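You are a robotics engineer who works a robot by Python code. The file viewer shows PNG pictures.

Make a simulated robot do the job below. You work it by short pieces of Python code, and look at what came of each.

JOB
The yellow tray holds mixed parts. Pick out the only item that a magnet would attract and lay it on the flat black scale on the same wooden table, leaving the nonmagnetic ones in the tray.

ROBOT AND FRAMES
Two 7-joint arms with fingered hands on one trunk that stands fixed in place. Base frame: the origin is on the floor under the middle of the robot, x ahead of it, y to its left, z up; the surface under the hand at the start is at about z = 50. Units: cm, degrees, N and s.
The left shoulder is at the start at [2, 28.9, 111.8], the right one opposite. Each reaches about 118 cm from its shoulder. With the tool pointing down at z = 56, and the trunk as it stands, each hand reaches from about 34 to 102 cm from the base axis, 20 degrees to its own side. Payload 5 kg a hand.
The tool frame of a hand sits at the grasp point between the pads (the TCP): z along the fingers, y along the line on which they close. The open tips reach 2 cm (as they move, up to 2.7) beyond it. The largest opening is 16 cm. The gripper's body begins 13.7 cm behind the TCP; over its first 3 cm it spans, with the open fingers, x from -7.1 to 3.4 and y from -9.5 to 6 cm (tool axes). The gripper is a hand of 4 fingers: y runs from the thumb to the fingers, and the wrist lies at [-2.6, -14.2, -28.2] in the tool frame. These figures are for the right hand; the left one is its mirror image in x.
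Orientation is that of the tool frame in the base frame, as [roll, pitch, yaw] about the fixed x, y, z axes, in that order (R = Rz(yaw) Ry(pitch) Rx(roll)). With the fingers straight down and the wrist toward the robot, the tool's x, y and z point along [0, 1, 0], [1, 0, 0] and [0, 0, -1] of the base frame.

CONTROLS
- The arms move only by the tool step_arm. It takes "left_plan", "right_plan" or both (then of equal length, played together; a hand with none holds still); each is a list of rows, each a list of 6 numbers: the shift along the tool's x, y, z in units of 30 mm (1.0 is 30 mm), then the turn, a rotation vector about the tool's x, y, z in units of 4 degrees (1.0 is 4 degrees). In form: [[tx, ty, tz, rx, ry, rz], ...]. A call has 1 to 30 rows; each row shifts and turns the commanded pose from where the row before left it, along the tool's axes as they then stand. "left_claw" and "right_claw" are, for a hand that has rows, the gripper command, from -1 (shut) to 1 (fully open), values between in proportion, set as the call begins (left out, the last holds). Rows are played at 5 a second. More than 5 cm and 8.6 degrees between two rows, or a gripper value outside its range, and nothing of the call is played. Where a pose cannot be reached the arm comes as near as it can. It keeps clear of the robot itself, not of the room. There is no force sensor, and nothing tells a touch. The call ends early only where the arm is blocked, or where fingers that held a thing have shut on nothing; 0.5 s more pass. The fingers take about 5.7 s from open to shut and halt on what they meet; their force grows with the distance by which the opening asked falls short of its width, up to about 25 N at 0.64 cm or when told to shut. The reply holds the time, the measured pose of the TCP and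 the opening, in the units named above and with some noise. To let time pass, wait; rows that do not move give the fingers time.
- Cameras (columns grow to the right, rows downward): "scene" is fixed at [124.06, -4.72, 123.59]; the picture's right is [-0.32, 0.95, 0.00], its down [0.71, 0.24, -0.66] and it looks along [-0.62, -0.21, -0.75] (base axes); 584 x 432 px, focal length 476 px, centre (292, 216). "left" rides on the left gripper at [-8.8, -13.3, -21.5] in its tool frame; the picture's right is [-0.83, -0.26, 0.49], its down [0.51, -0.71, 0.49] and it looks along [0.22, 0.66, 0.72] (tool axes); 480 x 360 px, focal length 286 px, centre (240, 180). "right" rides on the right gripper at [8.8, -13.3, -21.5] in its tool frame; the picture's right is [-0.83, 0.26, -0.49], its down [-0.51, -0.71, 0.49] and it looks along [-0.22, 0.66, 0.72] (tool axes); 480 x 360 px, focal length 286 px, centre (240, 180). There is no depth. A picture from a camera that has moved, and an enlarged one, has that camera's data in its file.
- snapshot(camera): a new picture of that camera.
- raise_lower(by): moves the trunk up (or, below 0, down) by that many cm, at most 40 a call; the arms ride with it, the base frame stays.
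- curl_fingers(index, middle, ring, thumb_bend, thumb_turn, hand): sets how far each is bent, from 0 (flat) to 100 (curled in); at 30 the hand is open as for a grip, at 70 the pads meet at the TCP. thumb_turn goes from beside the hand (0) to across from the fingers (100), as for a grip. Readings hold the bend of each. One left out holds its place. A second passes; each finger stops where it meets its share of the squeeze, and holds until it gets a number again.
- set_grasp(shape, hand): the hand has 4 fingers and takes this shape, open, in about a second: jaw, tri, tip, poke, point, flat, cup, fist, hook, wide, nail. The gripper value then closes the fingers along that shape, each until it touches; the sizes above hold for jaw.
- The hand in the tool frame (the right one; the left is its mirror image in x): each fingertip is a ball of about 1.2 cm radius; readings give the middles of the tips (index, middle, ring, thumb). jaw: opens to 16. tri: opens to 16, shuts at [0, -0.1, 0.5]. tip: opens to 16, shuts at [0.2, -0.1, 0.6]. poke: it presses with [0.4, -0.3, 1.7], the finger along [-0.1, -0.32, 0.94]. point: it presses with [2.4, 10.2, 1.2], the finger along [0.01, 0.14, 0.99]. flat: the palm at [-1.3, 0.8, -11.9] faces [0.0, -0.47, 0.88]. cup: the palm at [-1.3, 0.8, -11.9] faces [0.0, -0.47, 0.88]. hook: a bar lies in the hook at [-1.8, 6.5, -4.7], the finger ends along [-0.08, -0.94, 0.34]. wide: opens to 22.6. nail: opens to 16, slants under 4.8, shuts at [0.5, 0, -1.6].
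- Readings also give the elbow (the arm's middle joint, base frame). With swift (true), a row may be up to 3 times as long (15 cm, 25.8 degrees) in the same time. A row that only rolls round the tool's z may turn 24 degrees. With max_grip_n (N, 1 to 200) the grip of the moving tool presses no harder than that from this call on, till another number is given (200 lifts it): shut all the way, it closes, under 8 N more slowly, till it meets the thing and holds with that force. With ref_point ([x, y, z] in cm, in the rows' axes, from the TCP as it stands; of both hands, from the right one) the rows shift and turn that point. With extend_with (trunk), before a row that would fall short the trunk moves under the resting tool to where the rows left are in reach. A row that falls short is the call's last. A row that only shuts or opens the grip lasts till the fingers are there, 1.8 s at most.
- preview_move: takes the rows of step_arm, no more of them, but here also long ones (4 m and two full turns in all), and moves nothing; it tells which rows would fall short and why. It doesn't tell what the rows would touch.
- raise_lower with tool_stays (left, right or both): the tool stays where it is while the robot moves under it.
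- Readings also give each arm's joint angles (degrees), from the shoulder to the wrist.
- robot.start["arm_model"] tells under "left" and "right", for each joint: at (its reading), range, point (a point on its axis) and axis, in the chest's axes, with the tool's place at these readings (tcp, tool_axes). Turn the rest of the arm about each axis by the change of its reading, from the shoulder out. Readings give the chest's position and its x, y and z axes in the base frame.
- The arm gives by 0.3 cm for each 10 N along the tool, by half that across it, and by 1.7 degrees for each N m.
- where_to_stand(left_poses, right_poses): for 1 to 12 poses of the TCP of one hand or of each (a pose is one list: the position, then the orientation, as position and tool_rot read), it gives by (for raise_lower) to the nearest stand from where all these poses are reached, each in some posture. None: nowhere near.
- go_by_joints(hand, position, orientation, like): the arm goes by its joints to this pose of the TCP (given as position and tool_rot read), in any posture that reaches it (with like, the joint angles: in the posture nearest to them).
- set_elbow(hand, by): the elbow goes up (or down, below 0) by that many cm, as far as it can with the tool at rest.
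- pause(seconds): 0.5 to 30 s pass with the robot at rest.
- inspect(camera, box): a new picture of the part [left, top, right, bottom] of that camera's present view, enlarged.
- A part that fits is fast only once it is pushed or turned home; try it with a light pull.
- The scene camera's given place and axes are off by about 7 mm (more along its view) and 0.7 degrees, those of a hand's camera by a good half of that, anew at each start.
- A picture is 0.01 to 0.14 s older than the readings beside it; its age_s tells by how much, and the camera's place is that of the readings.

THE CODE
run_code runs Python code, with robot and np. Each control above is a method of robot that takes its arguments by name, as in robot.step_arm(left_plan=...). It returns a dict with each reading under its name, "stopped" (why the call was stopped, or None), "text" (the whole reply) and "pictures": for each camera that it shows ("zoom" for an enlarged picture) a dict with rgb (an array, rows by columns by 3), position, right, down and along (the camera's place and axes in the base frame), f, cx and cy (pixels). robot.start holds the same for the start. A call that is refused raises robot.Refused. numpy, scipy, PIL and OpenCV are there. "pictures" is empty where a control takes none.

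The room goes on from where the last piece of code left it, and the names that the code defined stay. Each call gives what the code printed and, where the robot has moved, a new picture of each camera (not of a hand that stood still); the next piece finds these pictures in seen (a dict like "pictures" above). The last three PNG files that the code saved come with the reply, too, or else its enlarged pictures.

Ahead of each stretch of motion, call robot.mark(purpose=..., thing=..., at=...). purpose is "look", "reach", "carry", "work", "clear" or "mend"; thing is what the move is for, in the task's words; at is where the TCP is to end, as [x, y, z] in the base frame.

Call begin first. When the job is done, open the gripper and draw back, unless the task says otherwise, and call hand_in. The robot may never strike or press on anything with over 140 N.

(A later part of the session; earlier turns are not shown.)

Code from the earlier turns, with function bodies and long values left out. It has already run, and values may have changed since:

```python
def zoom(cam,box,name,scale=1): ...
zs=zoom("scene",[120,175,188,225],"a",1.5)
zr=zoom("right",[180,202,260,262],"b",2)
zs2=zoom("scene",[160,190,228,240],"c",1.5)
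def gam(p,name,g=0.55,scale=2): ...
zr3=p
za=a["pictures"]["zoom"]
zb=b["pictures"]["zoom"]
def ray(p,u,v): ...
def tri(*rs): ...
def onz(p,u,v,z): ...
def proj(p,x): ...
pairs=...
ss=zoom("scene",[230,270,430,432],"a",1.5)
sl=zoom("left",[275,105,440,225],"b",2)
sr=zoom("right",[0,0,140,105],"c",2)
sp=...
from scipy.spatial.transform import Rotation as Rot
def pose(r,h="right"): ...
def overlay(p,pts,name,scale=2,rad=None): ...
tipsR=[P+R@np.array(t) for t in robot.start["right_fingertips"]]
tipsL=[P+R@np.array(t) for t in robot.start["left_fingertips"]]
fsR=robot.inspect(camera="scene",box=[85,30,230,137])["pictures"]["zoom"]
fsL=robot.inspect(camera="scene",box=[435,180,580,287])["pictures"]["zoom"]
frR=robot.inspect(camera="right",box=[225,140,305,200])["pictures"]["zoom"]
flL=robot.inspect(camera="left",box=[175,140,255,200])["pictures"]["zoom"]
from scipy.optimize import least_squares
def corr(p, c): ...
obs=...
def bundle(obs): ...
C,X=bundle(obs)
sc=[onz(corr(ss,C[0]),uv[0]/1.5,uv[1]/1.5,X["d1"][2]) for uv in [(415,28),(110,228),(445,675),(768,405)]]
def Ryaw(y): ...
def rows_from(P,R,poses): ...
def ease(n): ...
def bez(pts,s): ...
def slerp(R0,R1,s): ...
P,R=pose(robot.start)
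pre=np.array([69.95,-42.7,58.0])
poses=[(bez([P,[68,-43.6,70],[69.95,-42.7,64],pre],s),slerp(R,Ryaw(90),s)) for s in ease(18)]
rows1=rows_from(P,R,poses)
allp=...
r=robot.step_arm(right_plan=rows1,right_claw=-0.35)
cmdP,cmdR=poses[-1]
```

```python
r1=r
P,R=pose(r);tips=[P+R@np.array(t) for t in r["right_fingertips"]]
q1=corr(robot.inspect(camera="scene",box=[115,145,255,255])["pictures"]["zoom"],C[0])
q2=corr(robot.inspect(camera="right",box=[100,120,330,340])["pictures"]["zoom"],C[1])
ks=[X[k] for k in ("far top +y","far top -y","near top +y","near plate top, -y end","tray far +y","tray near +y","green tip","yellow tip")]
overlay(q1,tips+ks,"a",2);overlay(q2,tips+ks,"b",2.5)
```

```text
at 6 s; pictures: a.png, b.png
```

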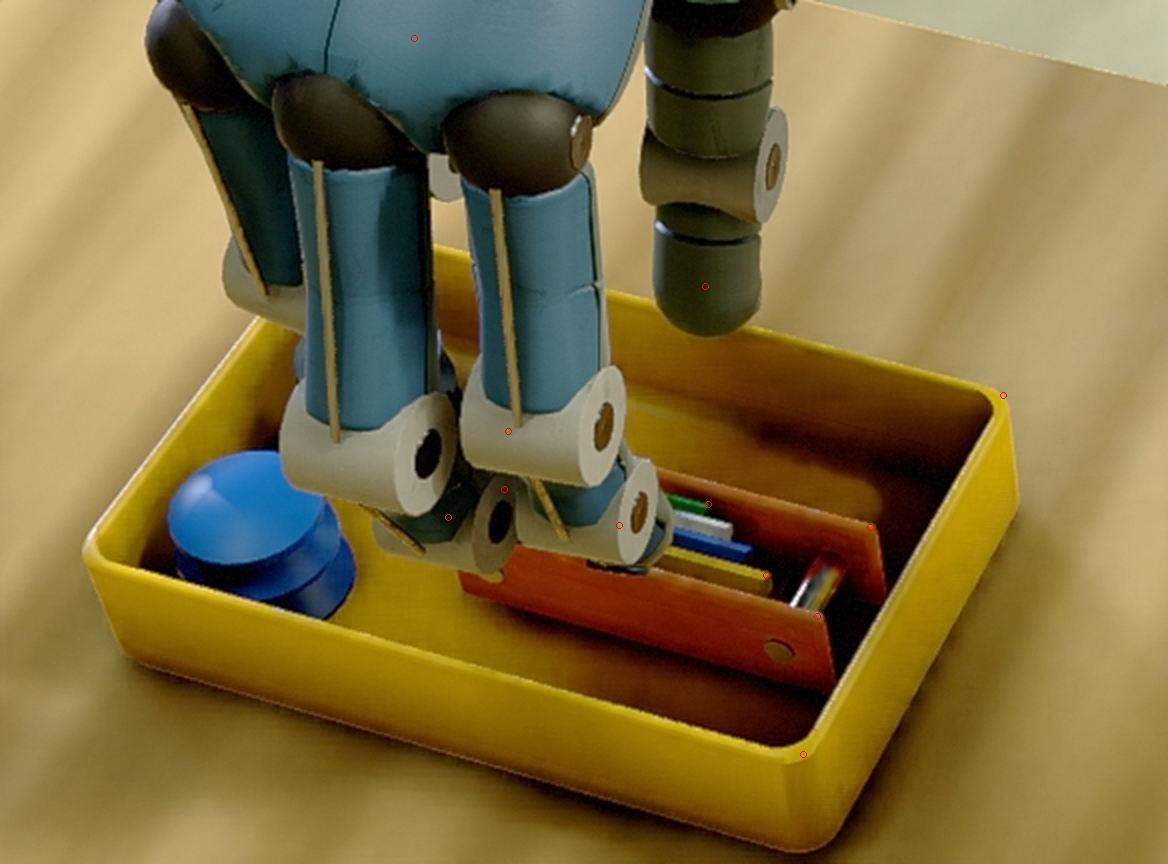

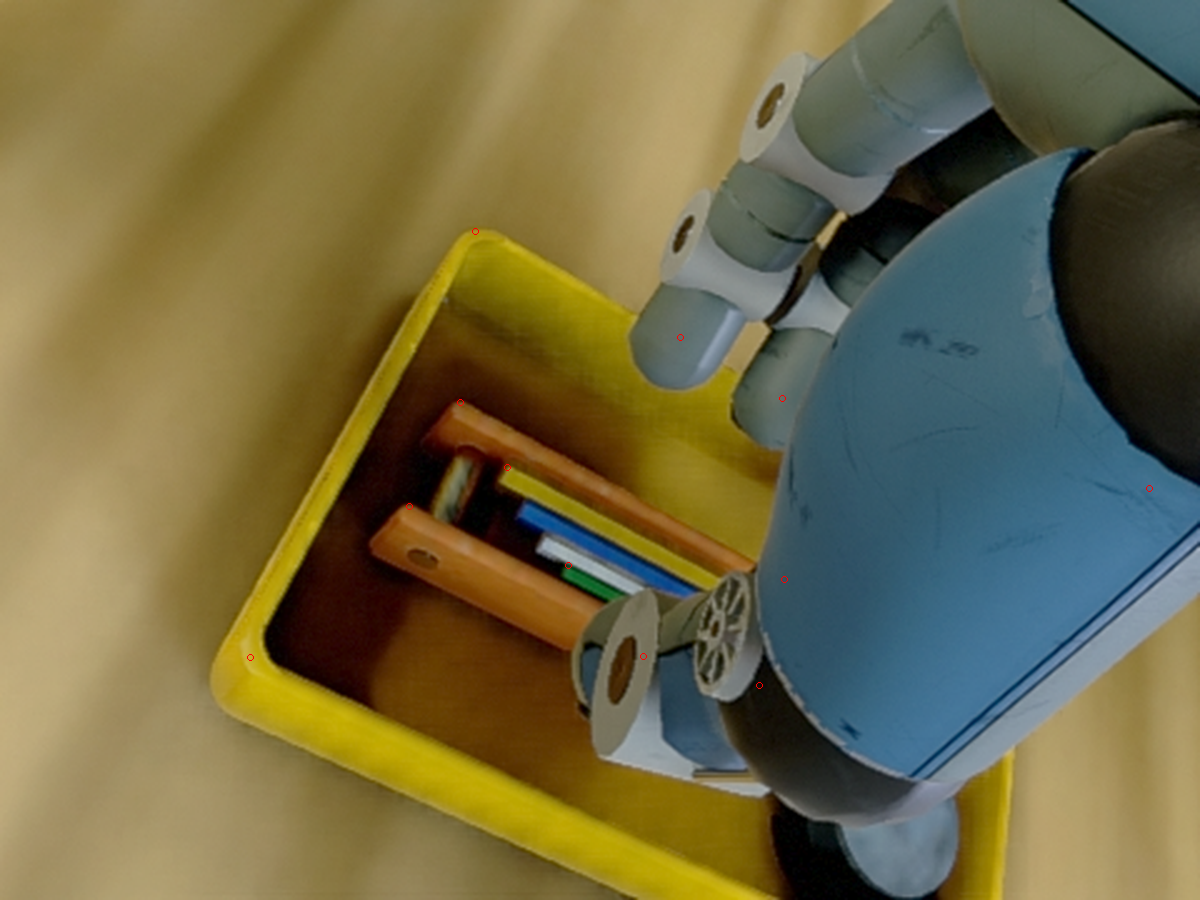

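```python
for k,(s,h) in {"index DIP":((639,513),(683,234)),"index PIP":((603,427),(770,105)),"thumb IP":((773,166),(622,669))}.items():
    x,e=tri(ray(q1,s[0]/2,s[1]/2),ray(q2,h[0]/2.5,h[1]/2.5));print(k,x,R.T@(x-P),e)
print(tips)
for z in (54.0,54.2):
  print(z,"far rim inner scene",onz(q1,500/2,672/2,z),"outer (hand)",onz(q2,600/2.5,293/2.5,z))
  print("near rim outer scene",onz(q1,860/2,352/2,z),"inner (hand)",onz(q2,500/2.5,768/2.5,z))
for z in (50.4,50.6): print("floor edge far",onz(q2,560/2.5,372/2.5,z))
```

```text
index DIP [ 74.72 -39.71  59.74] [ 2.95  4.92 -1.5 ] [0.023506884006246242, 0.02350688400623825]
index PIP [ 75.72 -39.42  63.71] [ 3.24  5.91 -5.47] [0.028021127487328115, 0.028021127487348634]
thumb IP [ 64.18 -41.19  60.87] [ 1.47 -5.62 -2.61] [0.024491137482069623, 0.024491137482072614]
[array([ 73.61, -41.16,  57.62]), array([ 73.52, -44.23,  57.7 ]), array([ 68.76, -47.21,  66.99]), array([ 65.84, -42.68,  57.81])]
54.0 far rim inner scene [ 76.07 -43.72  54.  ] outer (hand) [ 76.32 -39.63  54.  ]
near rim outer scene [ 63.38 -40.05  54.  ] inner (hand) [ 63.79 -41.73  54.  ]
54.2 far rim inner scene [ 76.2  -43.61  54.2 ] outer (hand) [ 76.16 -39.59  54.2 ]
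near rim outer scene [ 63.55 -39.95  54.2 ] inner (hand) [ 63.73 -41.67  54.2 ]
floor edge far [ 75.71 -40.22  50.4 ]
floor edge far [ 75.58 -40.18  50.6 ]
at 6 s; pictures: none, as the robot has not moved
```

```python
q3=corr(robot.inspect(camera="scene",box=[142,182,202,227])["pictures"]["zoom"],C[0])
q4=corr(robot.inspect(camera="right",box=[205,150,315,235])["pictures"]["zoom"],C[1])
overlay(q3,tips,"a",2,1.2);overlay(q4,tips,"b",2.5,1.2)
def ony(p,u,v,y):
    o,d=ray(p,u,v);return o+d*(y-o[1])/d[1]
for k,uv,tx in (("mid DIP",(499,521),-0.1),("mid PIP",(428,453),0.17)):
    x=ony(q1,uv[0]/2,uv[1]/2,P[1]+tx);print(k,x,R.T@(x-P))
for k,uvs,y in (("index DIP rim",[(705,190),(665,282),(683,234)],-39.75),("thumb IP rim",[(650,590),(598,757),(622,669),(652,670)],-41.25)):
    print(k,[R.T@(ony(q2,u/2.5,v/2.5,y)-P) for u,v in uvs])
```

```text
mid DIP [ 75.84 -42.76  59.55] [-0.1   6.04 -1.31]
mid PIP [ 77.9  -42.49  64.01] [ 0.17  8.09 -5.78]
index DIP rim [array([ 2.91,  6.31, -1.74]), array([ 2.91,  3.5 , -1.31]), array([ 2.91,  5.1 , -1.29])]
thumb IP rim [array([ 1.41, -4.03, -2.53]), array([ 1.41, -7.14, -2.58]), array([ 1.41, -5.54, -2.39]), array([ 1.41, -5.89, -3.77])]
at 6 s; pictures: a.png, b.png
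```

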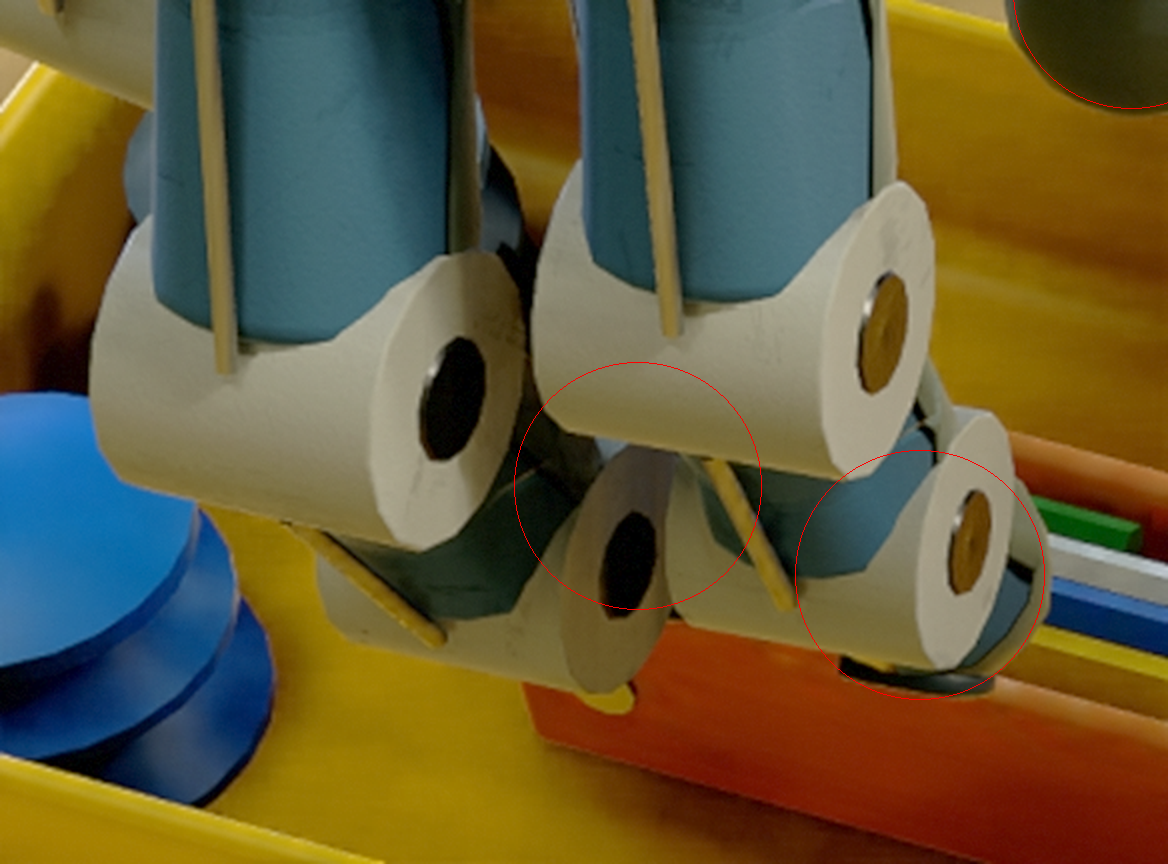

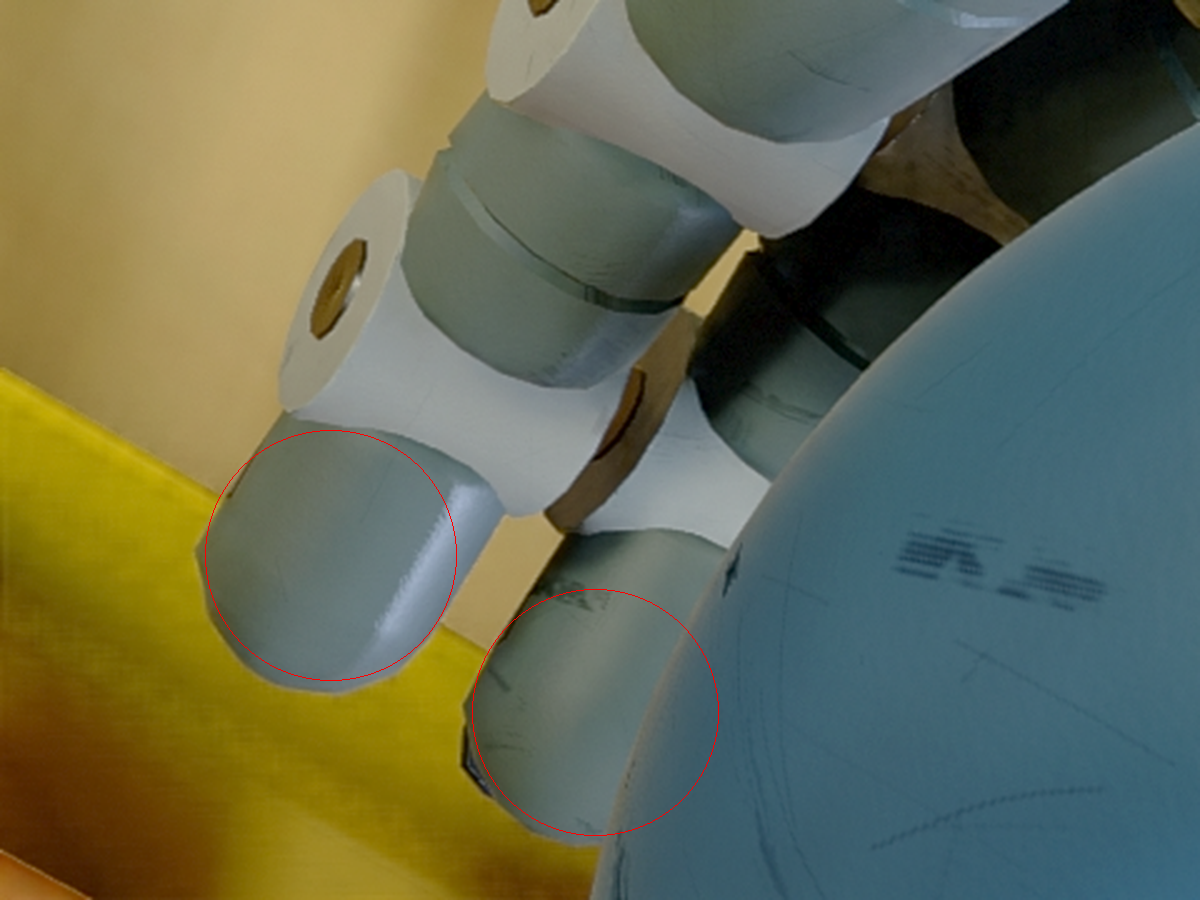

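```python
robot.mark(purpose="reach",thing="folding hex key set (the item a magnet would attract)",at=[69.95,-43.1,53.0])
r=robot.set_grasp(shape="tip",hand="right")
def show(r):
    print(r["stopped"],{k:r[k] for k in r if k.startswith("right") or k=="time_s"})
show(r)
tgt=np.array([70.05,-43.15,57.2])
poses=[(cmdP+(tgt-cmdP)*s,cmdR) for s in ease(16)]
r=robot.step_arm(right_plan=rows_from(cmdP,cmdR,poses),right_claw=-0.42);show(r)
cmdP,cmdR=poses[-1]
P,R=pose(r);tips=[P+R@np.array(t) for t in r["right_fingertips"]];print(tips)
q1=corr(robot.inspect(camera="scene",box=[115,145,255,255])["pictures"]["zoom"],C[0])
q2=corr(robot.inspect(camera="right",box=[100,120,330,340])["pictures"]["zoom"],C[1])
overlay(q1,tips+ks,"a",2);overlay(q2,tips+ks,"b",2.5)
```

```text
None {'time_s': 6.8, 'right_position': [69.81, -42.67, 58.28], 'right_tool_rot': [-179.9, 0.0, 90.0], 'right_width': 14.34, 'right_shape': 'tip', 'right_bend': [31.0, 91.0, 95.0, 33.0, 98.0], 'right_fingertips': [[0.07, 9.1, 0.44], [-1.55, -0.57, -6.74], [-4.55, -1.06, -8.74], [0.04, -9.2, 0.33]], 'right_joint angles': [114.8, 19.3, -3.7, 100.1, -19.9, 23.3, 0.3], 'right_elbow': [41.61, -44.21, 126.46]}
None {'time_s': 12.0, 'right_position': [69.88, -43.06, 57.34], 'right_tool_rot': [-179.9, 0.0, 90.0], 'right_width': 4.45, 'right_shape': 'tip', 'right_bend': [58.0, 93.0, 95.0, 59.0, 100.0], 'right_fingertips': [[0.17, 3.48, 0.59], [-1.64, -0.54, -7.45], [-4.55, -1.06, -8.74], [0.0, -3.7, 0.53]], 'right_joint angles': [113.6, 20.0, -3.4, 99.0, -20.5, 23.4, 0.2], 'right_elbow': [41.76, -44.21, 125.24], "right joints allow a turn about the tool's z of": [50.0, -20.0]}
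[array([ 73.36, -42.89,  56.74]), array([ 69.35, -44.7 ,  64.79]), array([ 68.84, -47.61,  66.08]), array([ 66.18, -43.06,  56.82])]
at 12 s; pictures: scene, right, a.png, b.png
```

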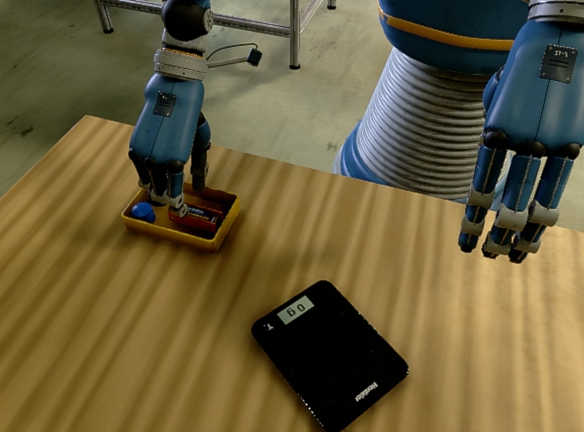

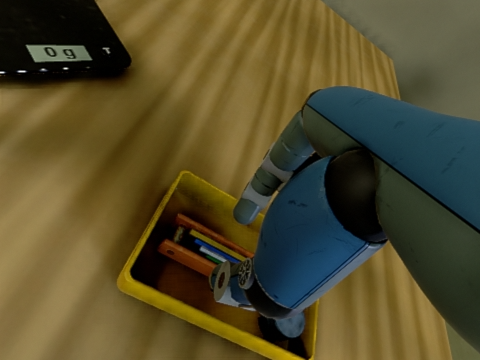

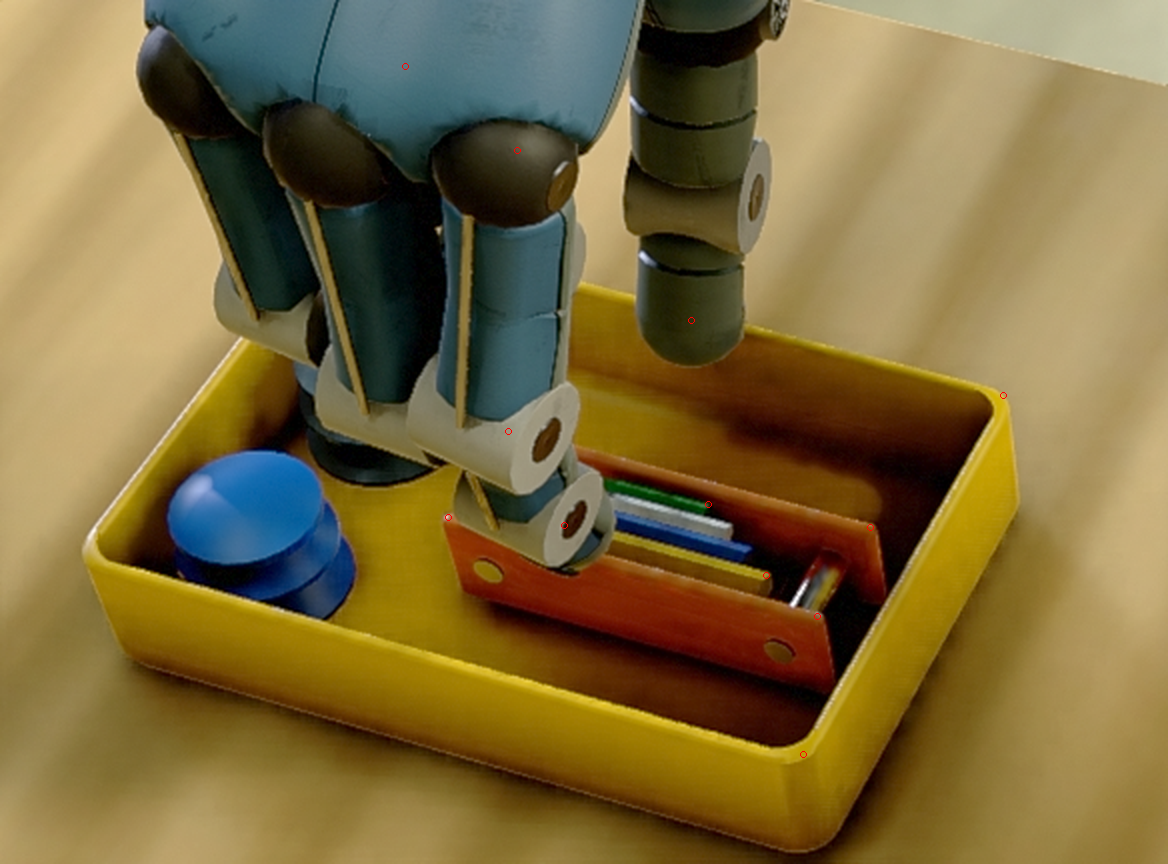

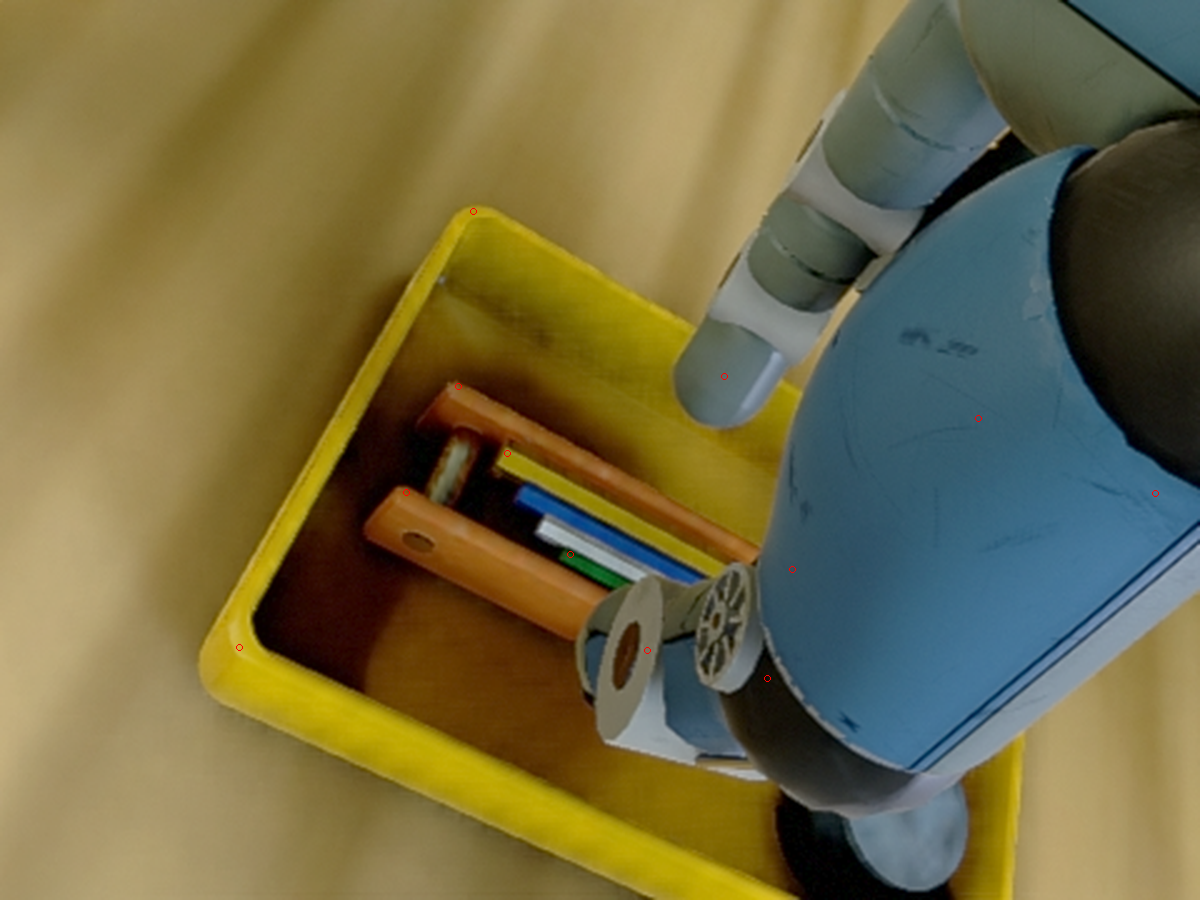

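```python
tgt=cmdP+np.array([0.1,0.05,-4.25])
poses=[(cmdP+(tgt-cmdP)*s,cmdR) for s in ease(7)]
r=robot.step_arm(right_plan=rows_from(cmdP,cmdR,poses));show(r)
cmdP,cmdR=poses[-1]
if r["stopped"] is None and abs(r["right_width"]-4.45)<0.3:
    r=robot.step_arm(right_plan=[[0]*6]*2,right_claw=-1,max_grip_n=18);show(r)
P,R=pose(r);tips=[P+R@np.array(t) for t in r["right_fingertips"]];print(tips)
q1=corr(robot.inspect(camera="scene",box=[115,145,255,255])["pictures"]["zoom"],C[0])
q2=corr(robot.inspect(camera="right",box=[100,120,330,340])["pictures"]["zoom"],C[1])
overlay(q1,tips+ks,"a",2);overlay(q2,tips+ks,"b",2.5)
```

```text
None {'time_s': 14.0, 'right_position': [70.07, -43.11, 53.12], 'right_tool_rot': [-179.9, -0.1, 90.0], 'right_width': 4.45, 'right_shape': 'tip', 'right_bend': [58.0, 93.0, 95.0, 59.0, 100.0], 'right_fingertips': [[0.17, 3.48, 0.59], [-1.64, -0.54, -7.45], [-4.55, -1.06, -8.74], [0.0, -3.7, 0.53]], 'right_joint angles': [108.1, 20.0, -1.9, 95.0, -20.4, 24.7, 0.3], 'right_elbow': [42.88, -44.18, 121.5], "right joints allow a turn about the tool's z of": [50.0, -20.0]}
None {'time_s': 15.9, 'right_position': [69.97, -43.06, 53.08], 'right_tool_rot': [-179.9, 0.0, 90.0], 'right_width': 3.23, 'right_shape': 'tip', 'right_bend': [62.0, 100.0, 100.0, 62.0, 100.0], 'right_fingertips': [[0.18, 2.68, 0.66], [-1.55, -0.59, -9.0], [-4.46, -0.95, -10.22], [0.06, -2.9, 0.38]], 'right_joint angles': [108.1, 20.0, -2.0, 95.1, -20.4, 24.8, 0.3], 'right_elbow': [42.88, -44.18, 121.5], "right joints allow a turn about the tool's z of": [50.0, -20.0]}
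[array([ 72.65, -42.88,  52.42]), array([ 69.4 , -44.61,  62.08]), array([ 69.04, -47.52,  63.3 ]), array([ 67.07, -43.  ,  52.71])]
at 16 s; pictures: scene, right, a.png, b.png
```

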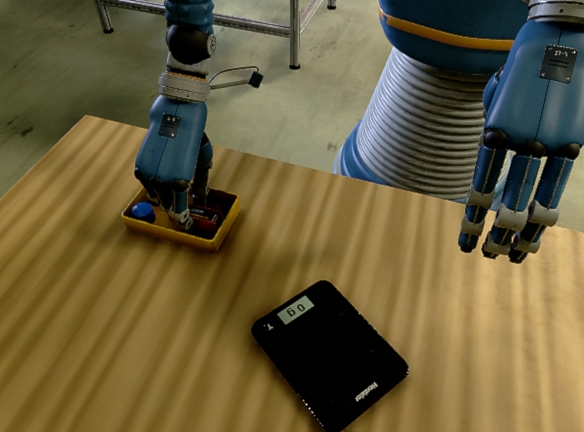

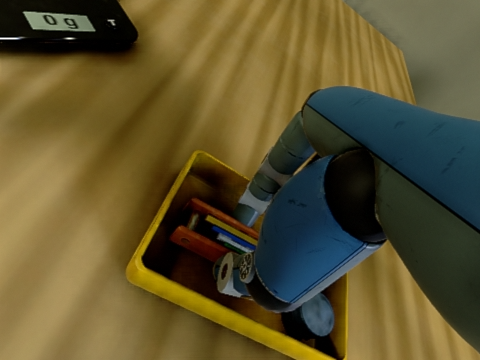

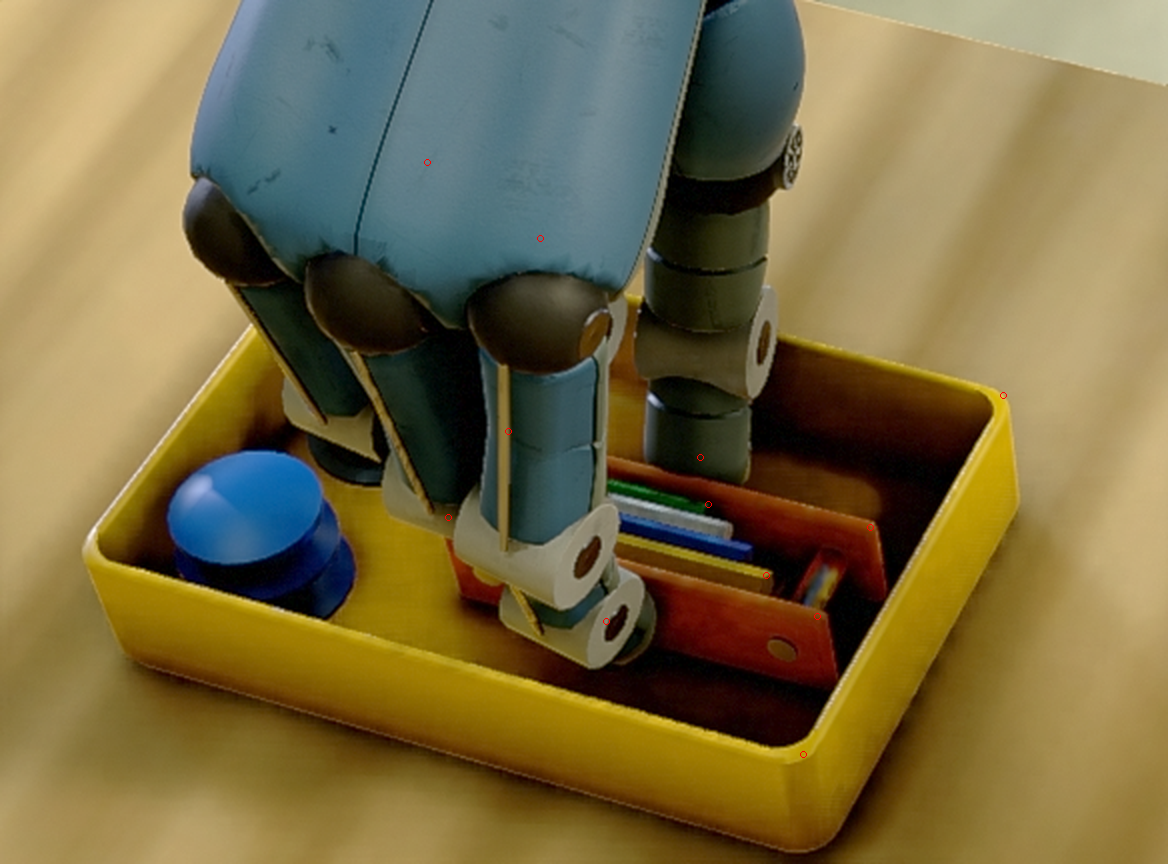

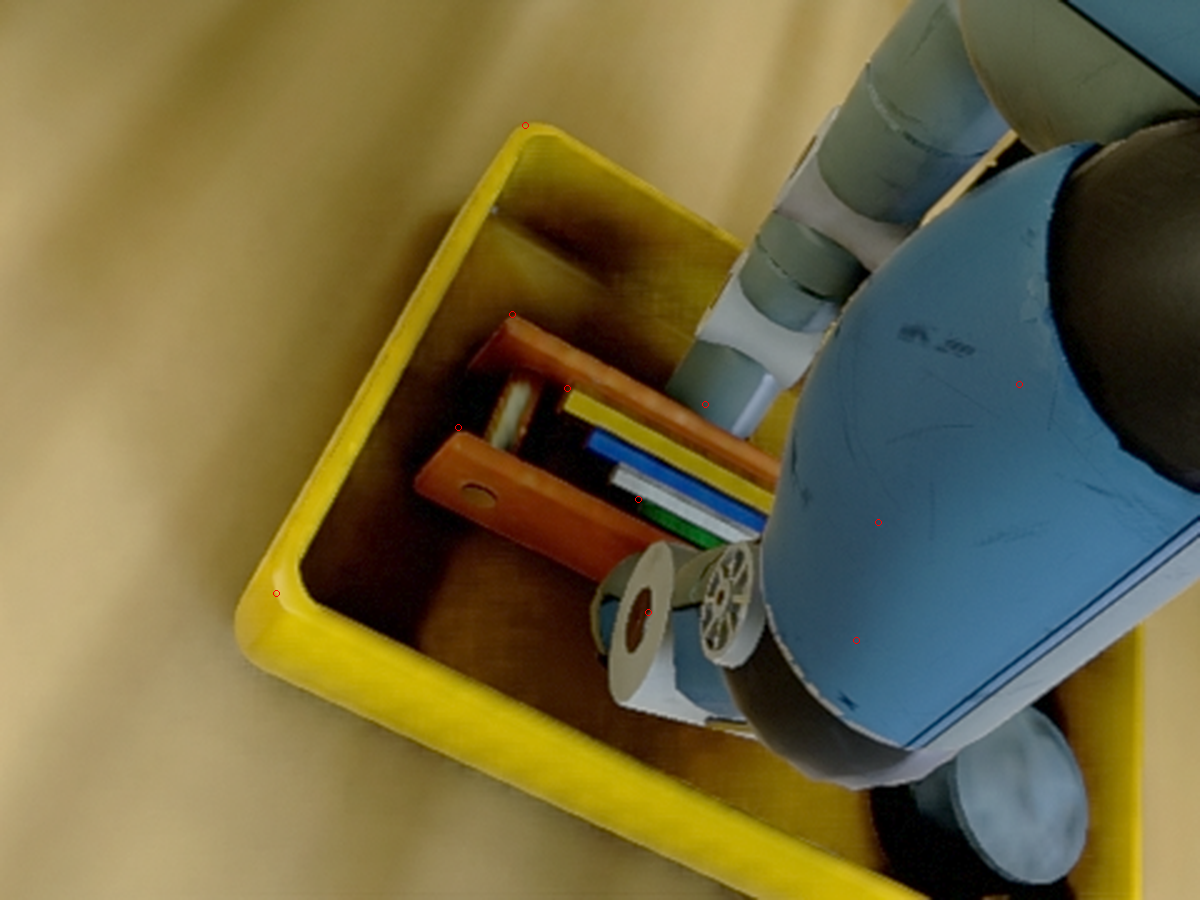

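```python
rg=r;q2g=q2
robot.mark(purpose="carry",thing="folding hex key set, to the flat black scale",at=[89.3,-9.3,54.6])
tgt=cmdP+np.array([0,0,7.0])
poses=[(cmdP+(tgt-cmdP)*s,cmdR) for s in ease(8)]
r=robot.step_arm(right_plan=rows_from(cmdP,cmdR,poses));show(r)
cmdP,cmdR=poses[-1]
P,R=pose(r);tips=[P+R@np.array(t) for t in r["right_fingertips"]]
Pg,Rg=pose(rg)
held=[Rg.T@(X[k]-Pg) for k in ("far top +y","far top -y","near top +y","near plate top, -y end","green tip","yellow tip")]
q1=corr(robot.inspect(camera="scene",box=[115,145,255,255])["pictures"]["zoom"],C[0])
q2=corr(robot.inspect(camera="right",box=[100,120,330,340])["pictures"]["zoom"],C[1])
overlay(q1,[P+R@h for h in held],"a",2);overlay(q2,[P+R@h for h in held],"b",2.5)
```

```text
None {'time_s': 18.1, 'right_position': [70.04, -43.29, 60.07], 'right_tool_rot': [-179.9, 0.0, 90.0], 'right_width': 3.23, 'right_shape': 'tip', 'right_bend': [62.0, 100.0, 100.0, 62.0, 100.0], 'right_fingertips': [[0.18, 2.68, 0.66], [-1.54, -0.35, -9.21], [-4.45, -0.69, -10.27], [0.06, -2.9, 0.38]], 'right_joint angles': [117.0, 20.1, -4.0, 100.7, -20.5, 21.8, 0.1], 'right_elbow': [40.85, -44.45, 127.68], "right joints allow a turn about the tool's z of": [50.0, -30.0]}
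at 18 s; pictures: scene, right, a.png, b.png
```

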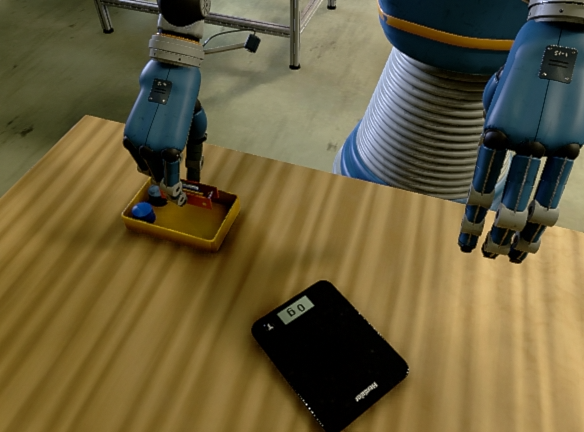

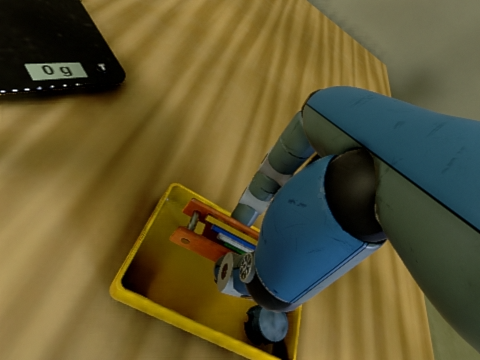

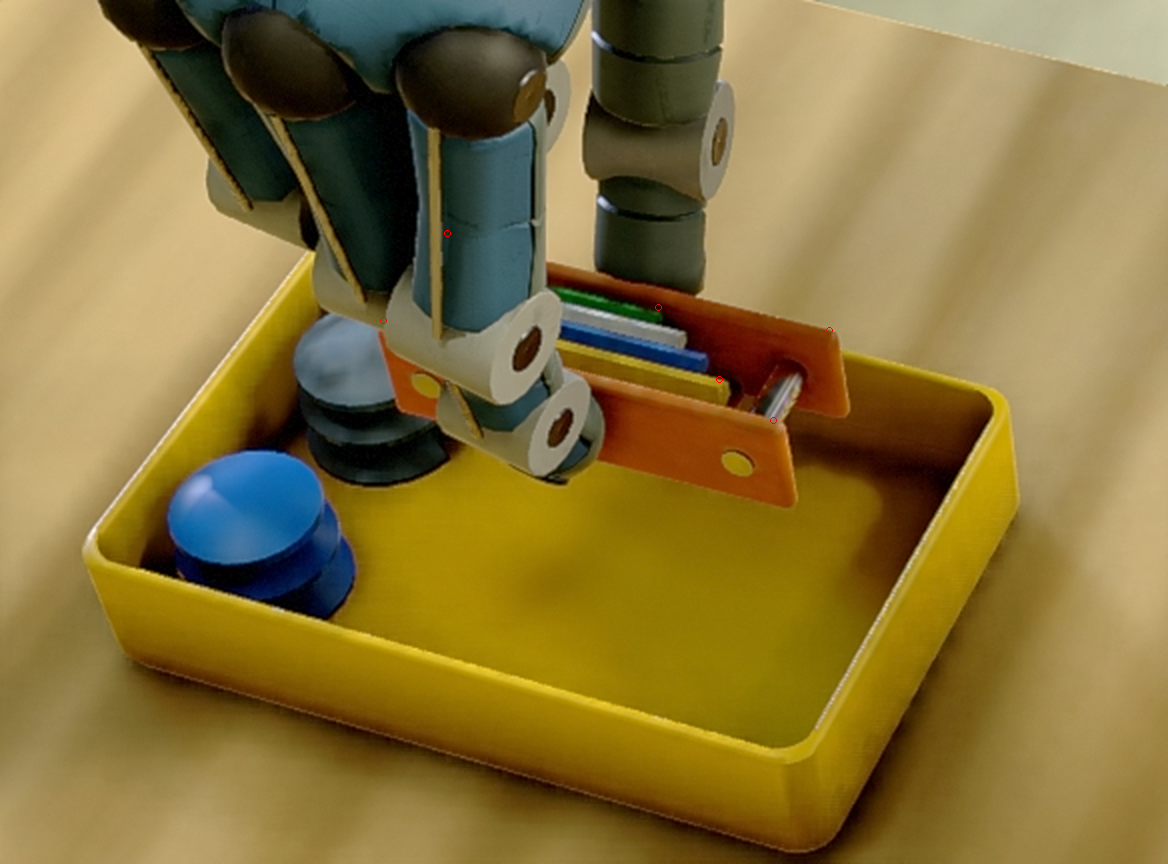

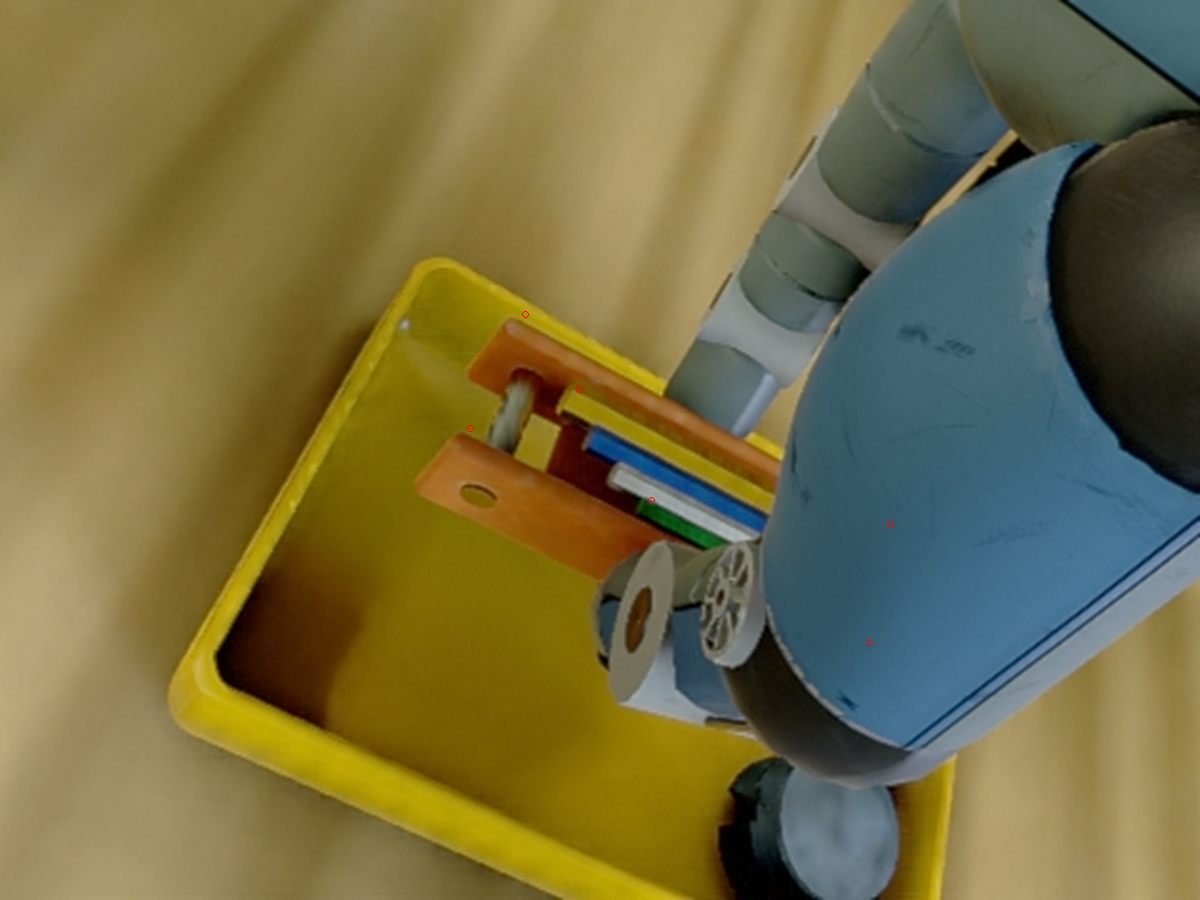

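```python
tgt=np.array([89.5,-9.4,55.2]);Rt=Ryaw(115)
poses=[(bez([cmdP,cmdP+[6,10.5,2.0],tgt+[0,0,7.5],tgt],s),slerp(cmdR,Rt,min(1,1-(1-s)**1.6))) for s in ease(22)]
rows=rows_from(cmdP,cmdR,poses)
pv=robot.preview_move(right_plan=rows);print(pv["text"],np.linalg.norm(np.array(rows)[:,:3],axis=1)*3)
if "every row is in reach" in pv["text"]:
    r=robot.step_arm(right_plan=rows);show(r)
    cmdP,cmdR=poses[-1]
    P,R=pose(r)
    q1=corr(robot.inspect(camera="scene",box=[230,270,430,432])["pictures"]["zoom"],C[0])
    q2=corr(robot.inspect(camera="right",box=[80,120,360,360])["pictures"]["zoom"],C[1])
    pts=[P+R@h for h in held]+[X[k] for k in sp]
    overlay(q1,pts,"a",2);overlay(q2,pts,"b",2.5)
```

```text
every row is in reach
right fingertips at the last pose, as now bent (base frame): [[91.7, -8.0, 54.8], [89.6, -10.9, 64.6], [90.6, -13.7, 65.7], [86.7, -10.6, 55.0]] [0.22 0.66 1.09 1.53 1.98 2.41 2.8  3.12 3.35 3.45 3.42 3.26 2.98 2.62
 2.2  1.77 1.37 1.05 0.8  0.59 0.38 0.13]
None {'time_s': 23.0, 'right_position': [89.34, -9.49, 55.28], 'right_tool_rot': [179.7, -0.1, 114.8], 'right_width': 3.22, 'right_shape': 'tip', 'right_bend': [62.0, 100.0, 100.0, 62.0, 100.0], 'right_fingertips': [[0.18, 2.68, 0.66], [-1.54, -0.35, -9.21], [-4.45, -0.69, -10.27], [-0.04, -2.81, 0.4]], 'right_joint angles': [93.0, 1.5, 22.4, 52.2, -27.0, -8.1, -6.3], 'right_elbow': [46.8, -28.79, 111.2], "right joints allow a turn about the tool's z of": [30.0, -30.0]}
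at 23 s; pictures: scene, right, a.png, b.png
```

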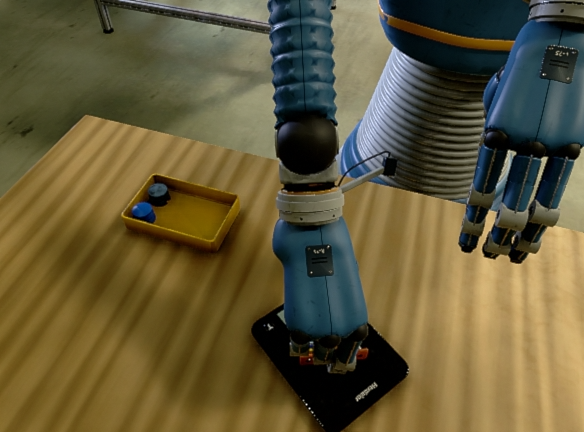

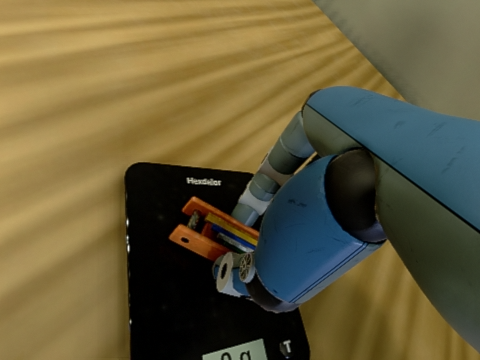

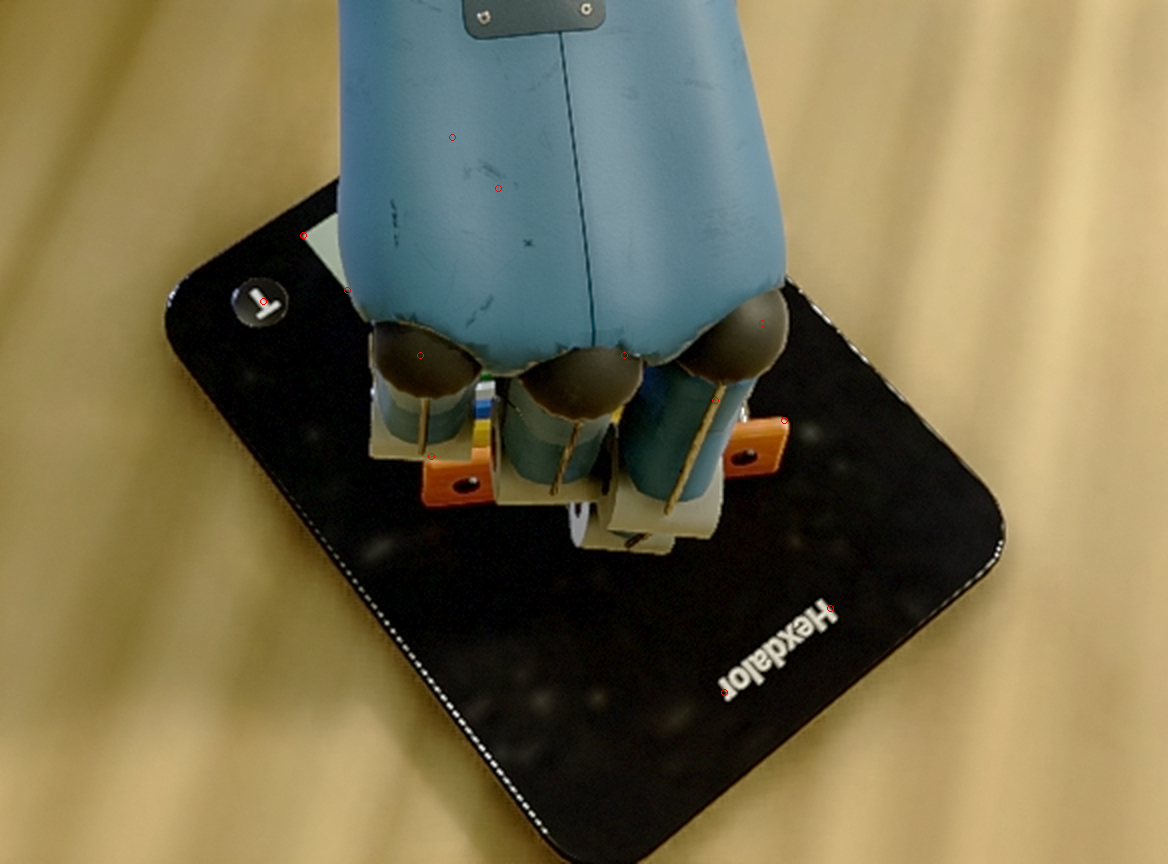

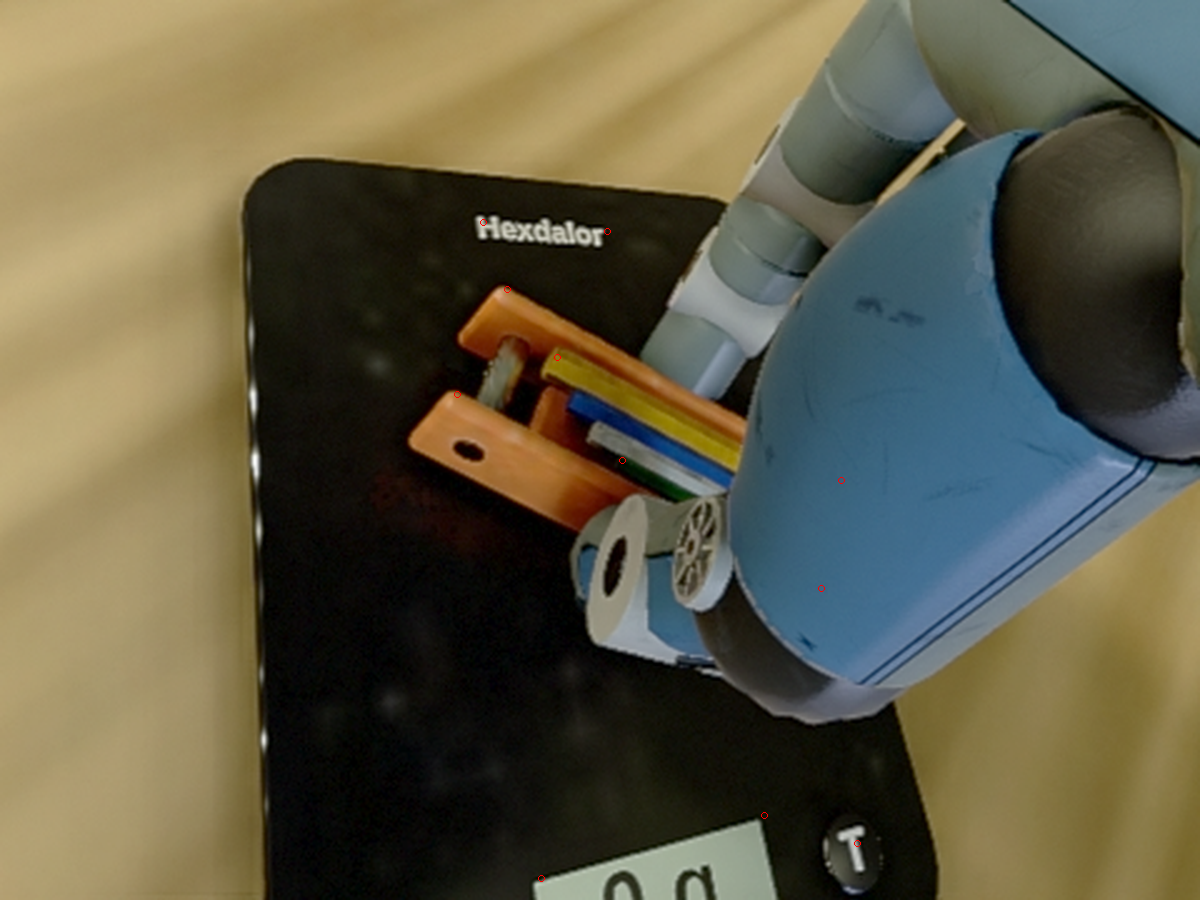

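```python
tgt=cmdP+np.array([0,0,-0.75])
poses=[(cmdP+(tgt-cmdP)*s,cmdR) for s in ease(3)]
r=robot.step_arm(right_plan=rows_from(cmdP,cmdR,poses));show(r)
cmdP,cmdR=poses[-1]
q1=robot.inspect(camera="left",box=[275,105,440,225])["pictures"]["zoom"];gam(q1,"a",0.6,2)
q2=robot.inspect(camera="right",box=[80,120,360,360])["pictures"]["zoom"];gam(q2,"b",0.6,2.5)
```

```text
None {'time_s': 24.9, 'right_position': [89.33, -9.45, 54.7], 'right_tool_rot': [-179.9, -0.1, 114.9], 'right_width': 3.22, 'right_shape': 'tip', 'right_bend': [62.0, 100.0, 100.0, 62.0, 100.0], 'right_fingertips': [[0.18, 2.68, 0.66], [-1.54, -0.35, -9.21], [-4.45, -0.69, -10.27], [-0.04, -2.81, 0.4]], 'right_joint angles': [91.9, 1.4, 22.8, 50.7, -27.0, -8.9, -6.7], 'right_elbow': [46.86, -28.61, 110.12], "right joints allow a turn about the tool's z of": [30.0, -20.0]}
at 25 s; pictures: scene, right, a.png, b.png
```

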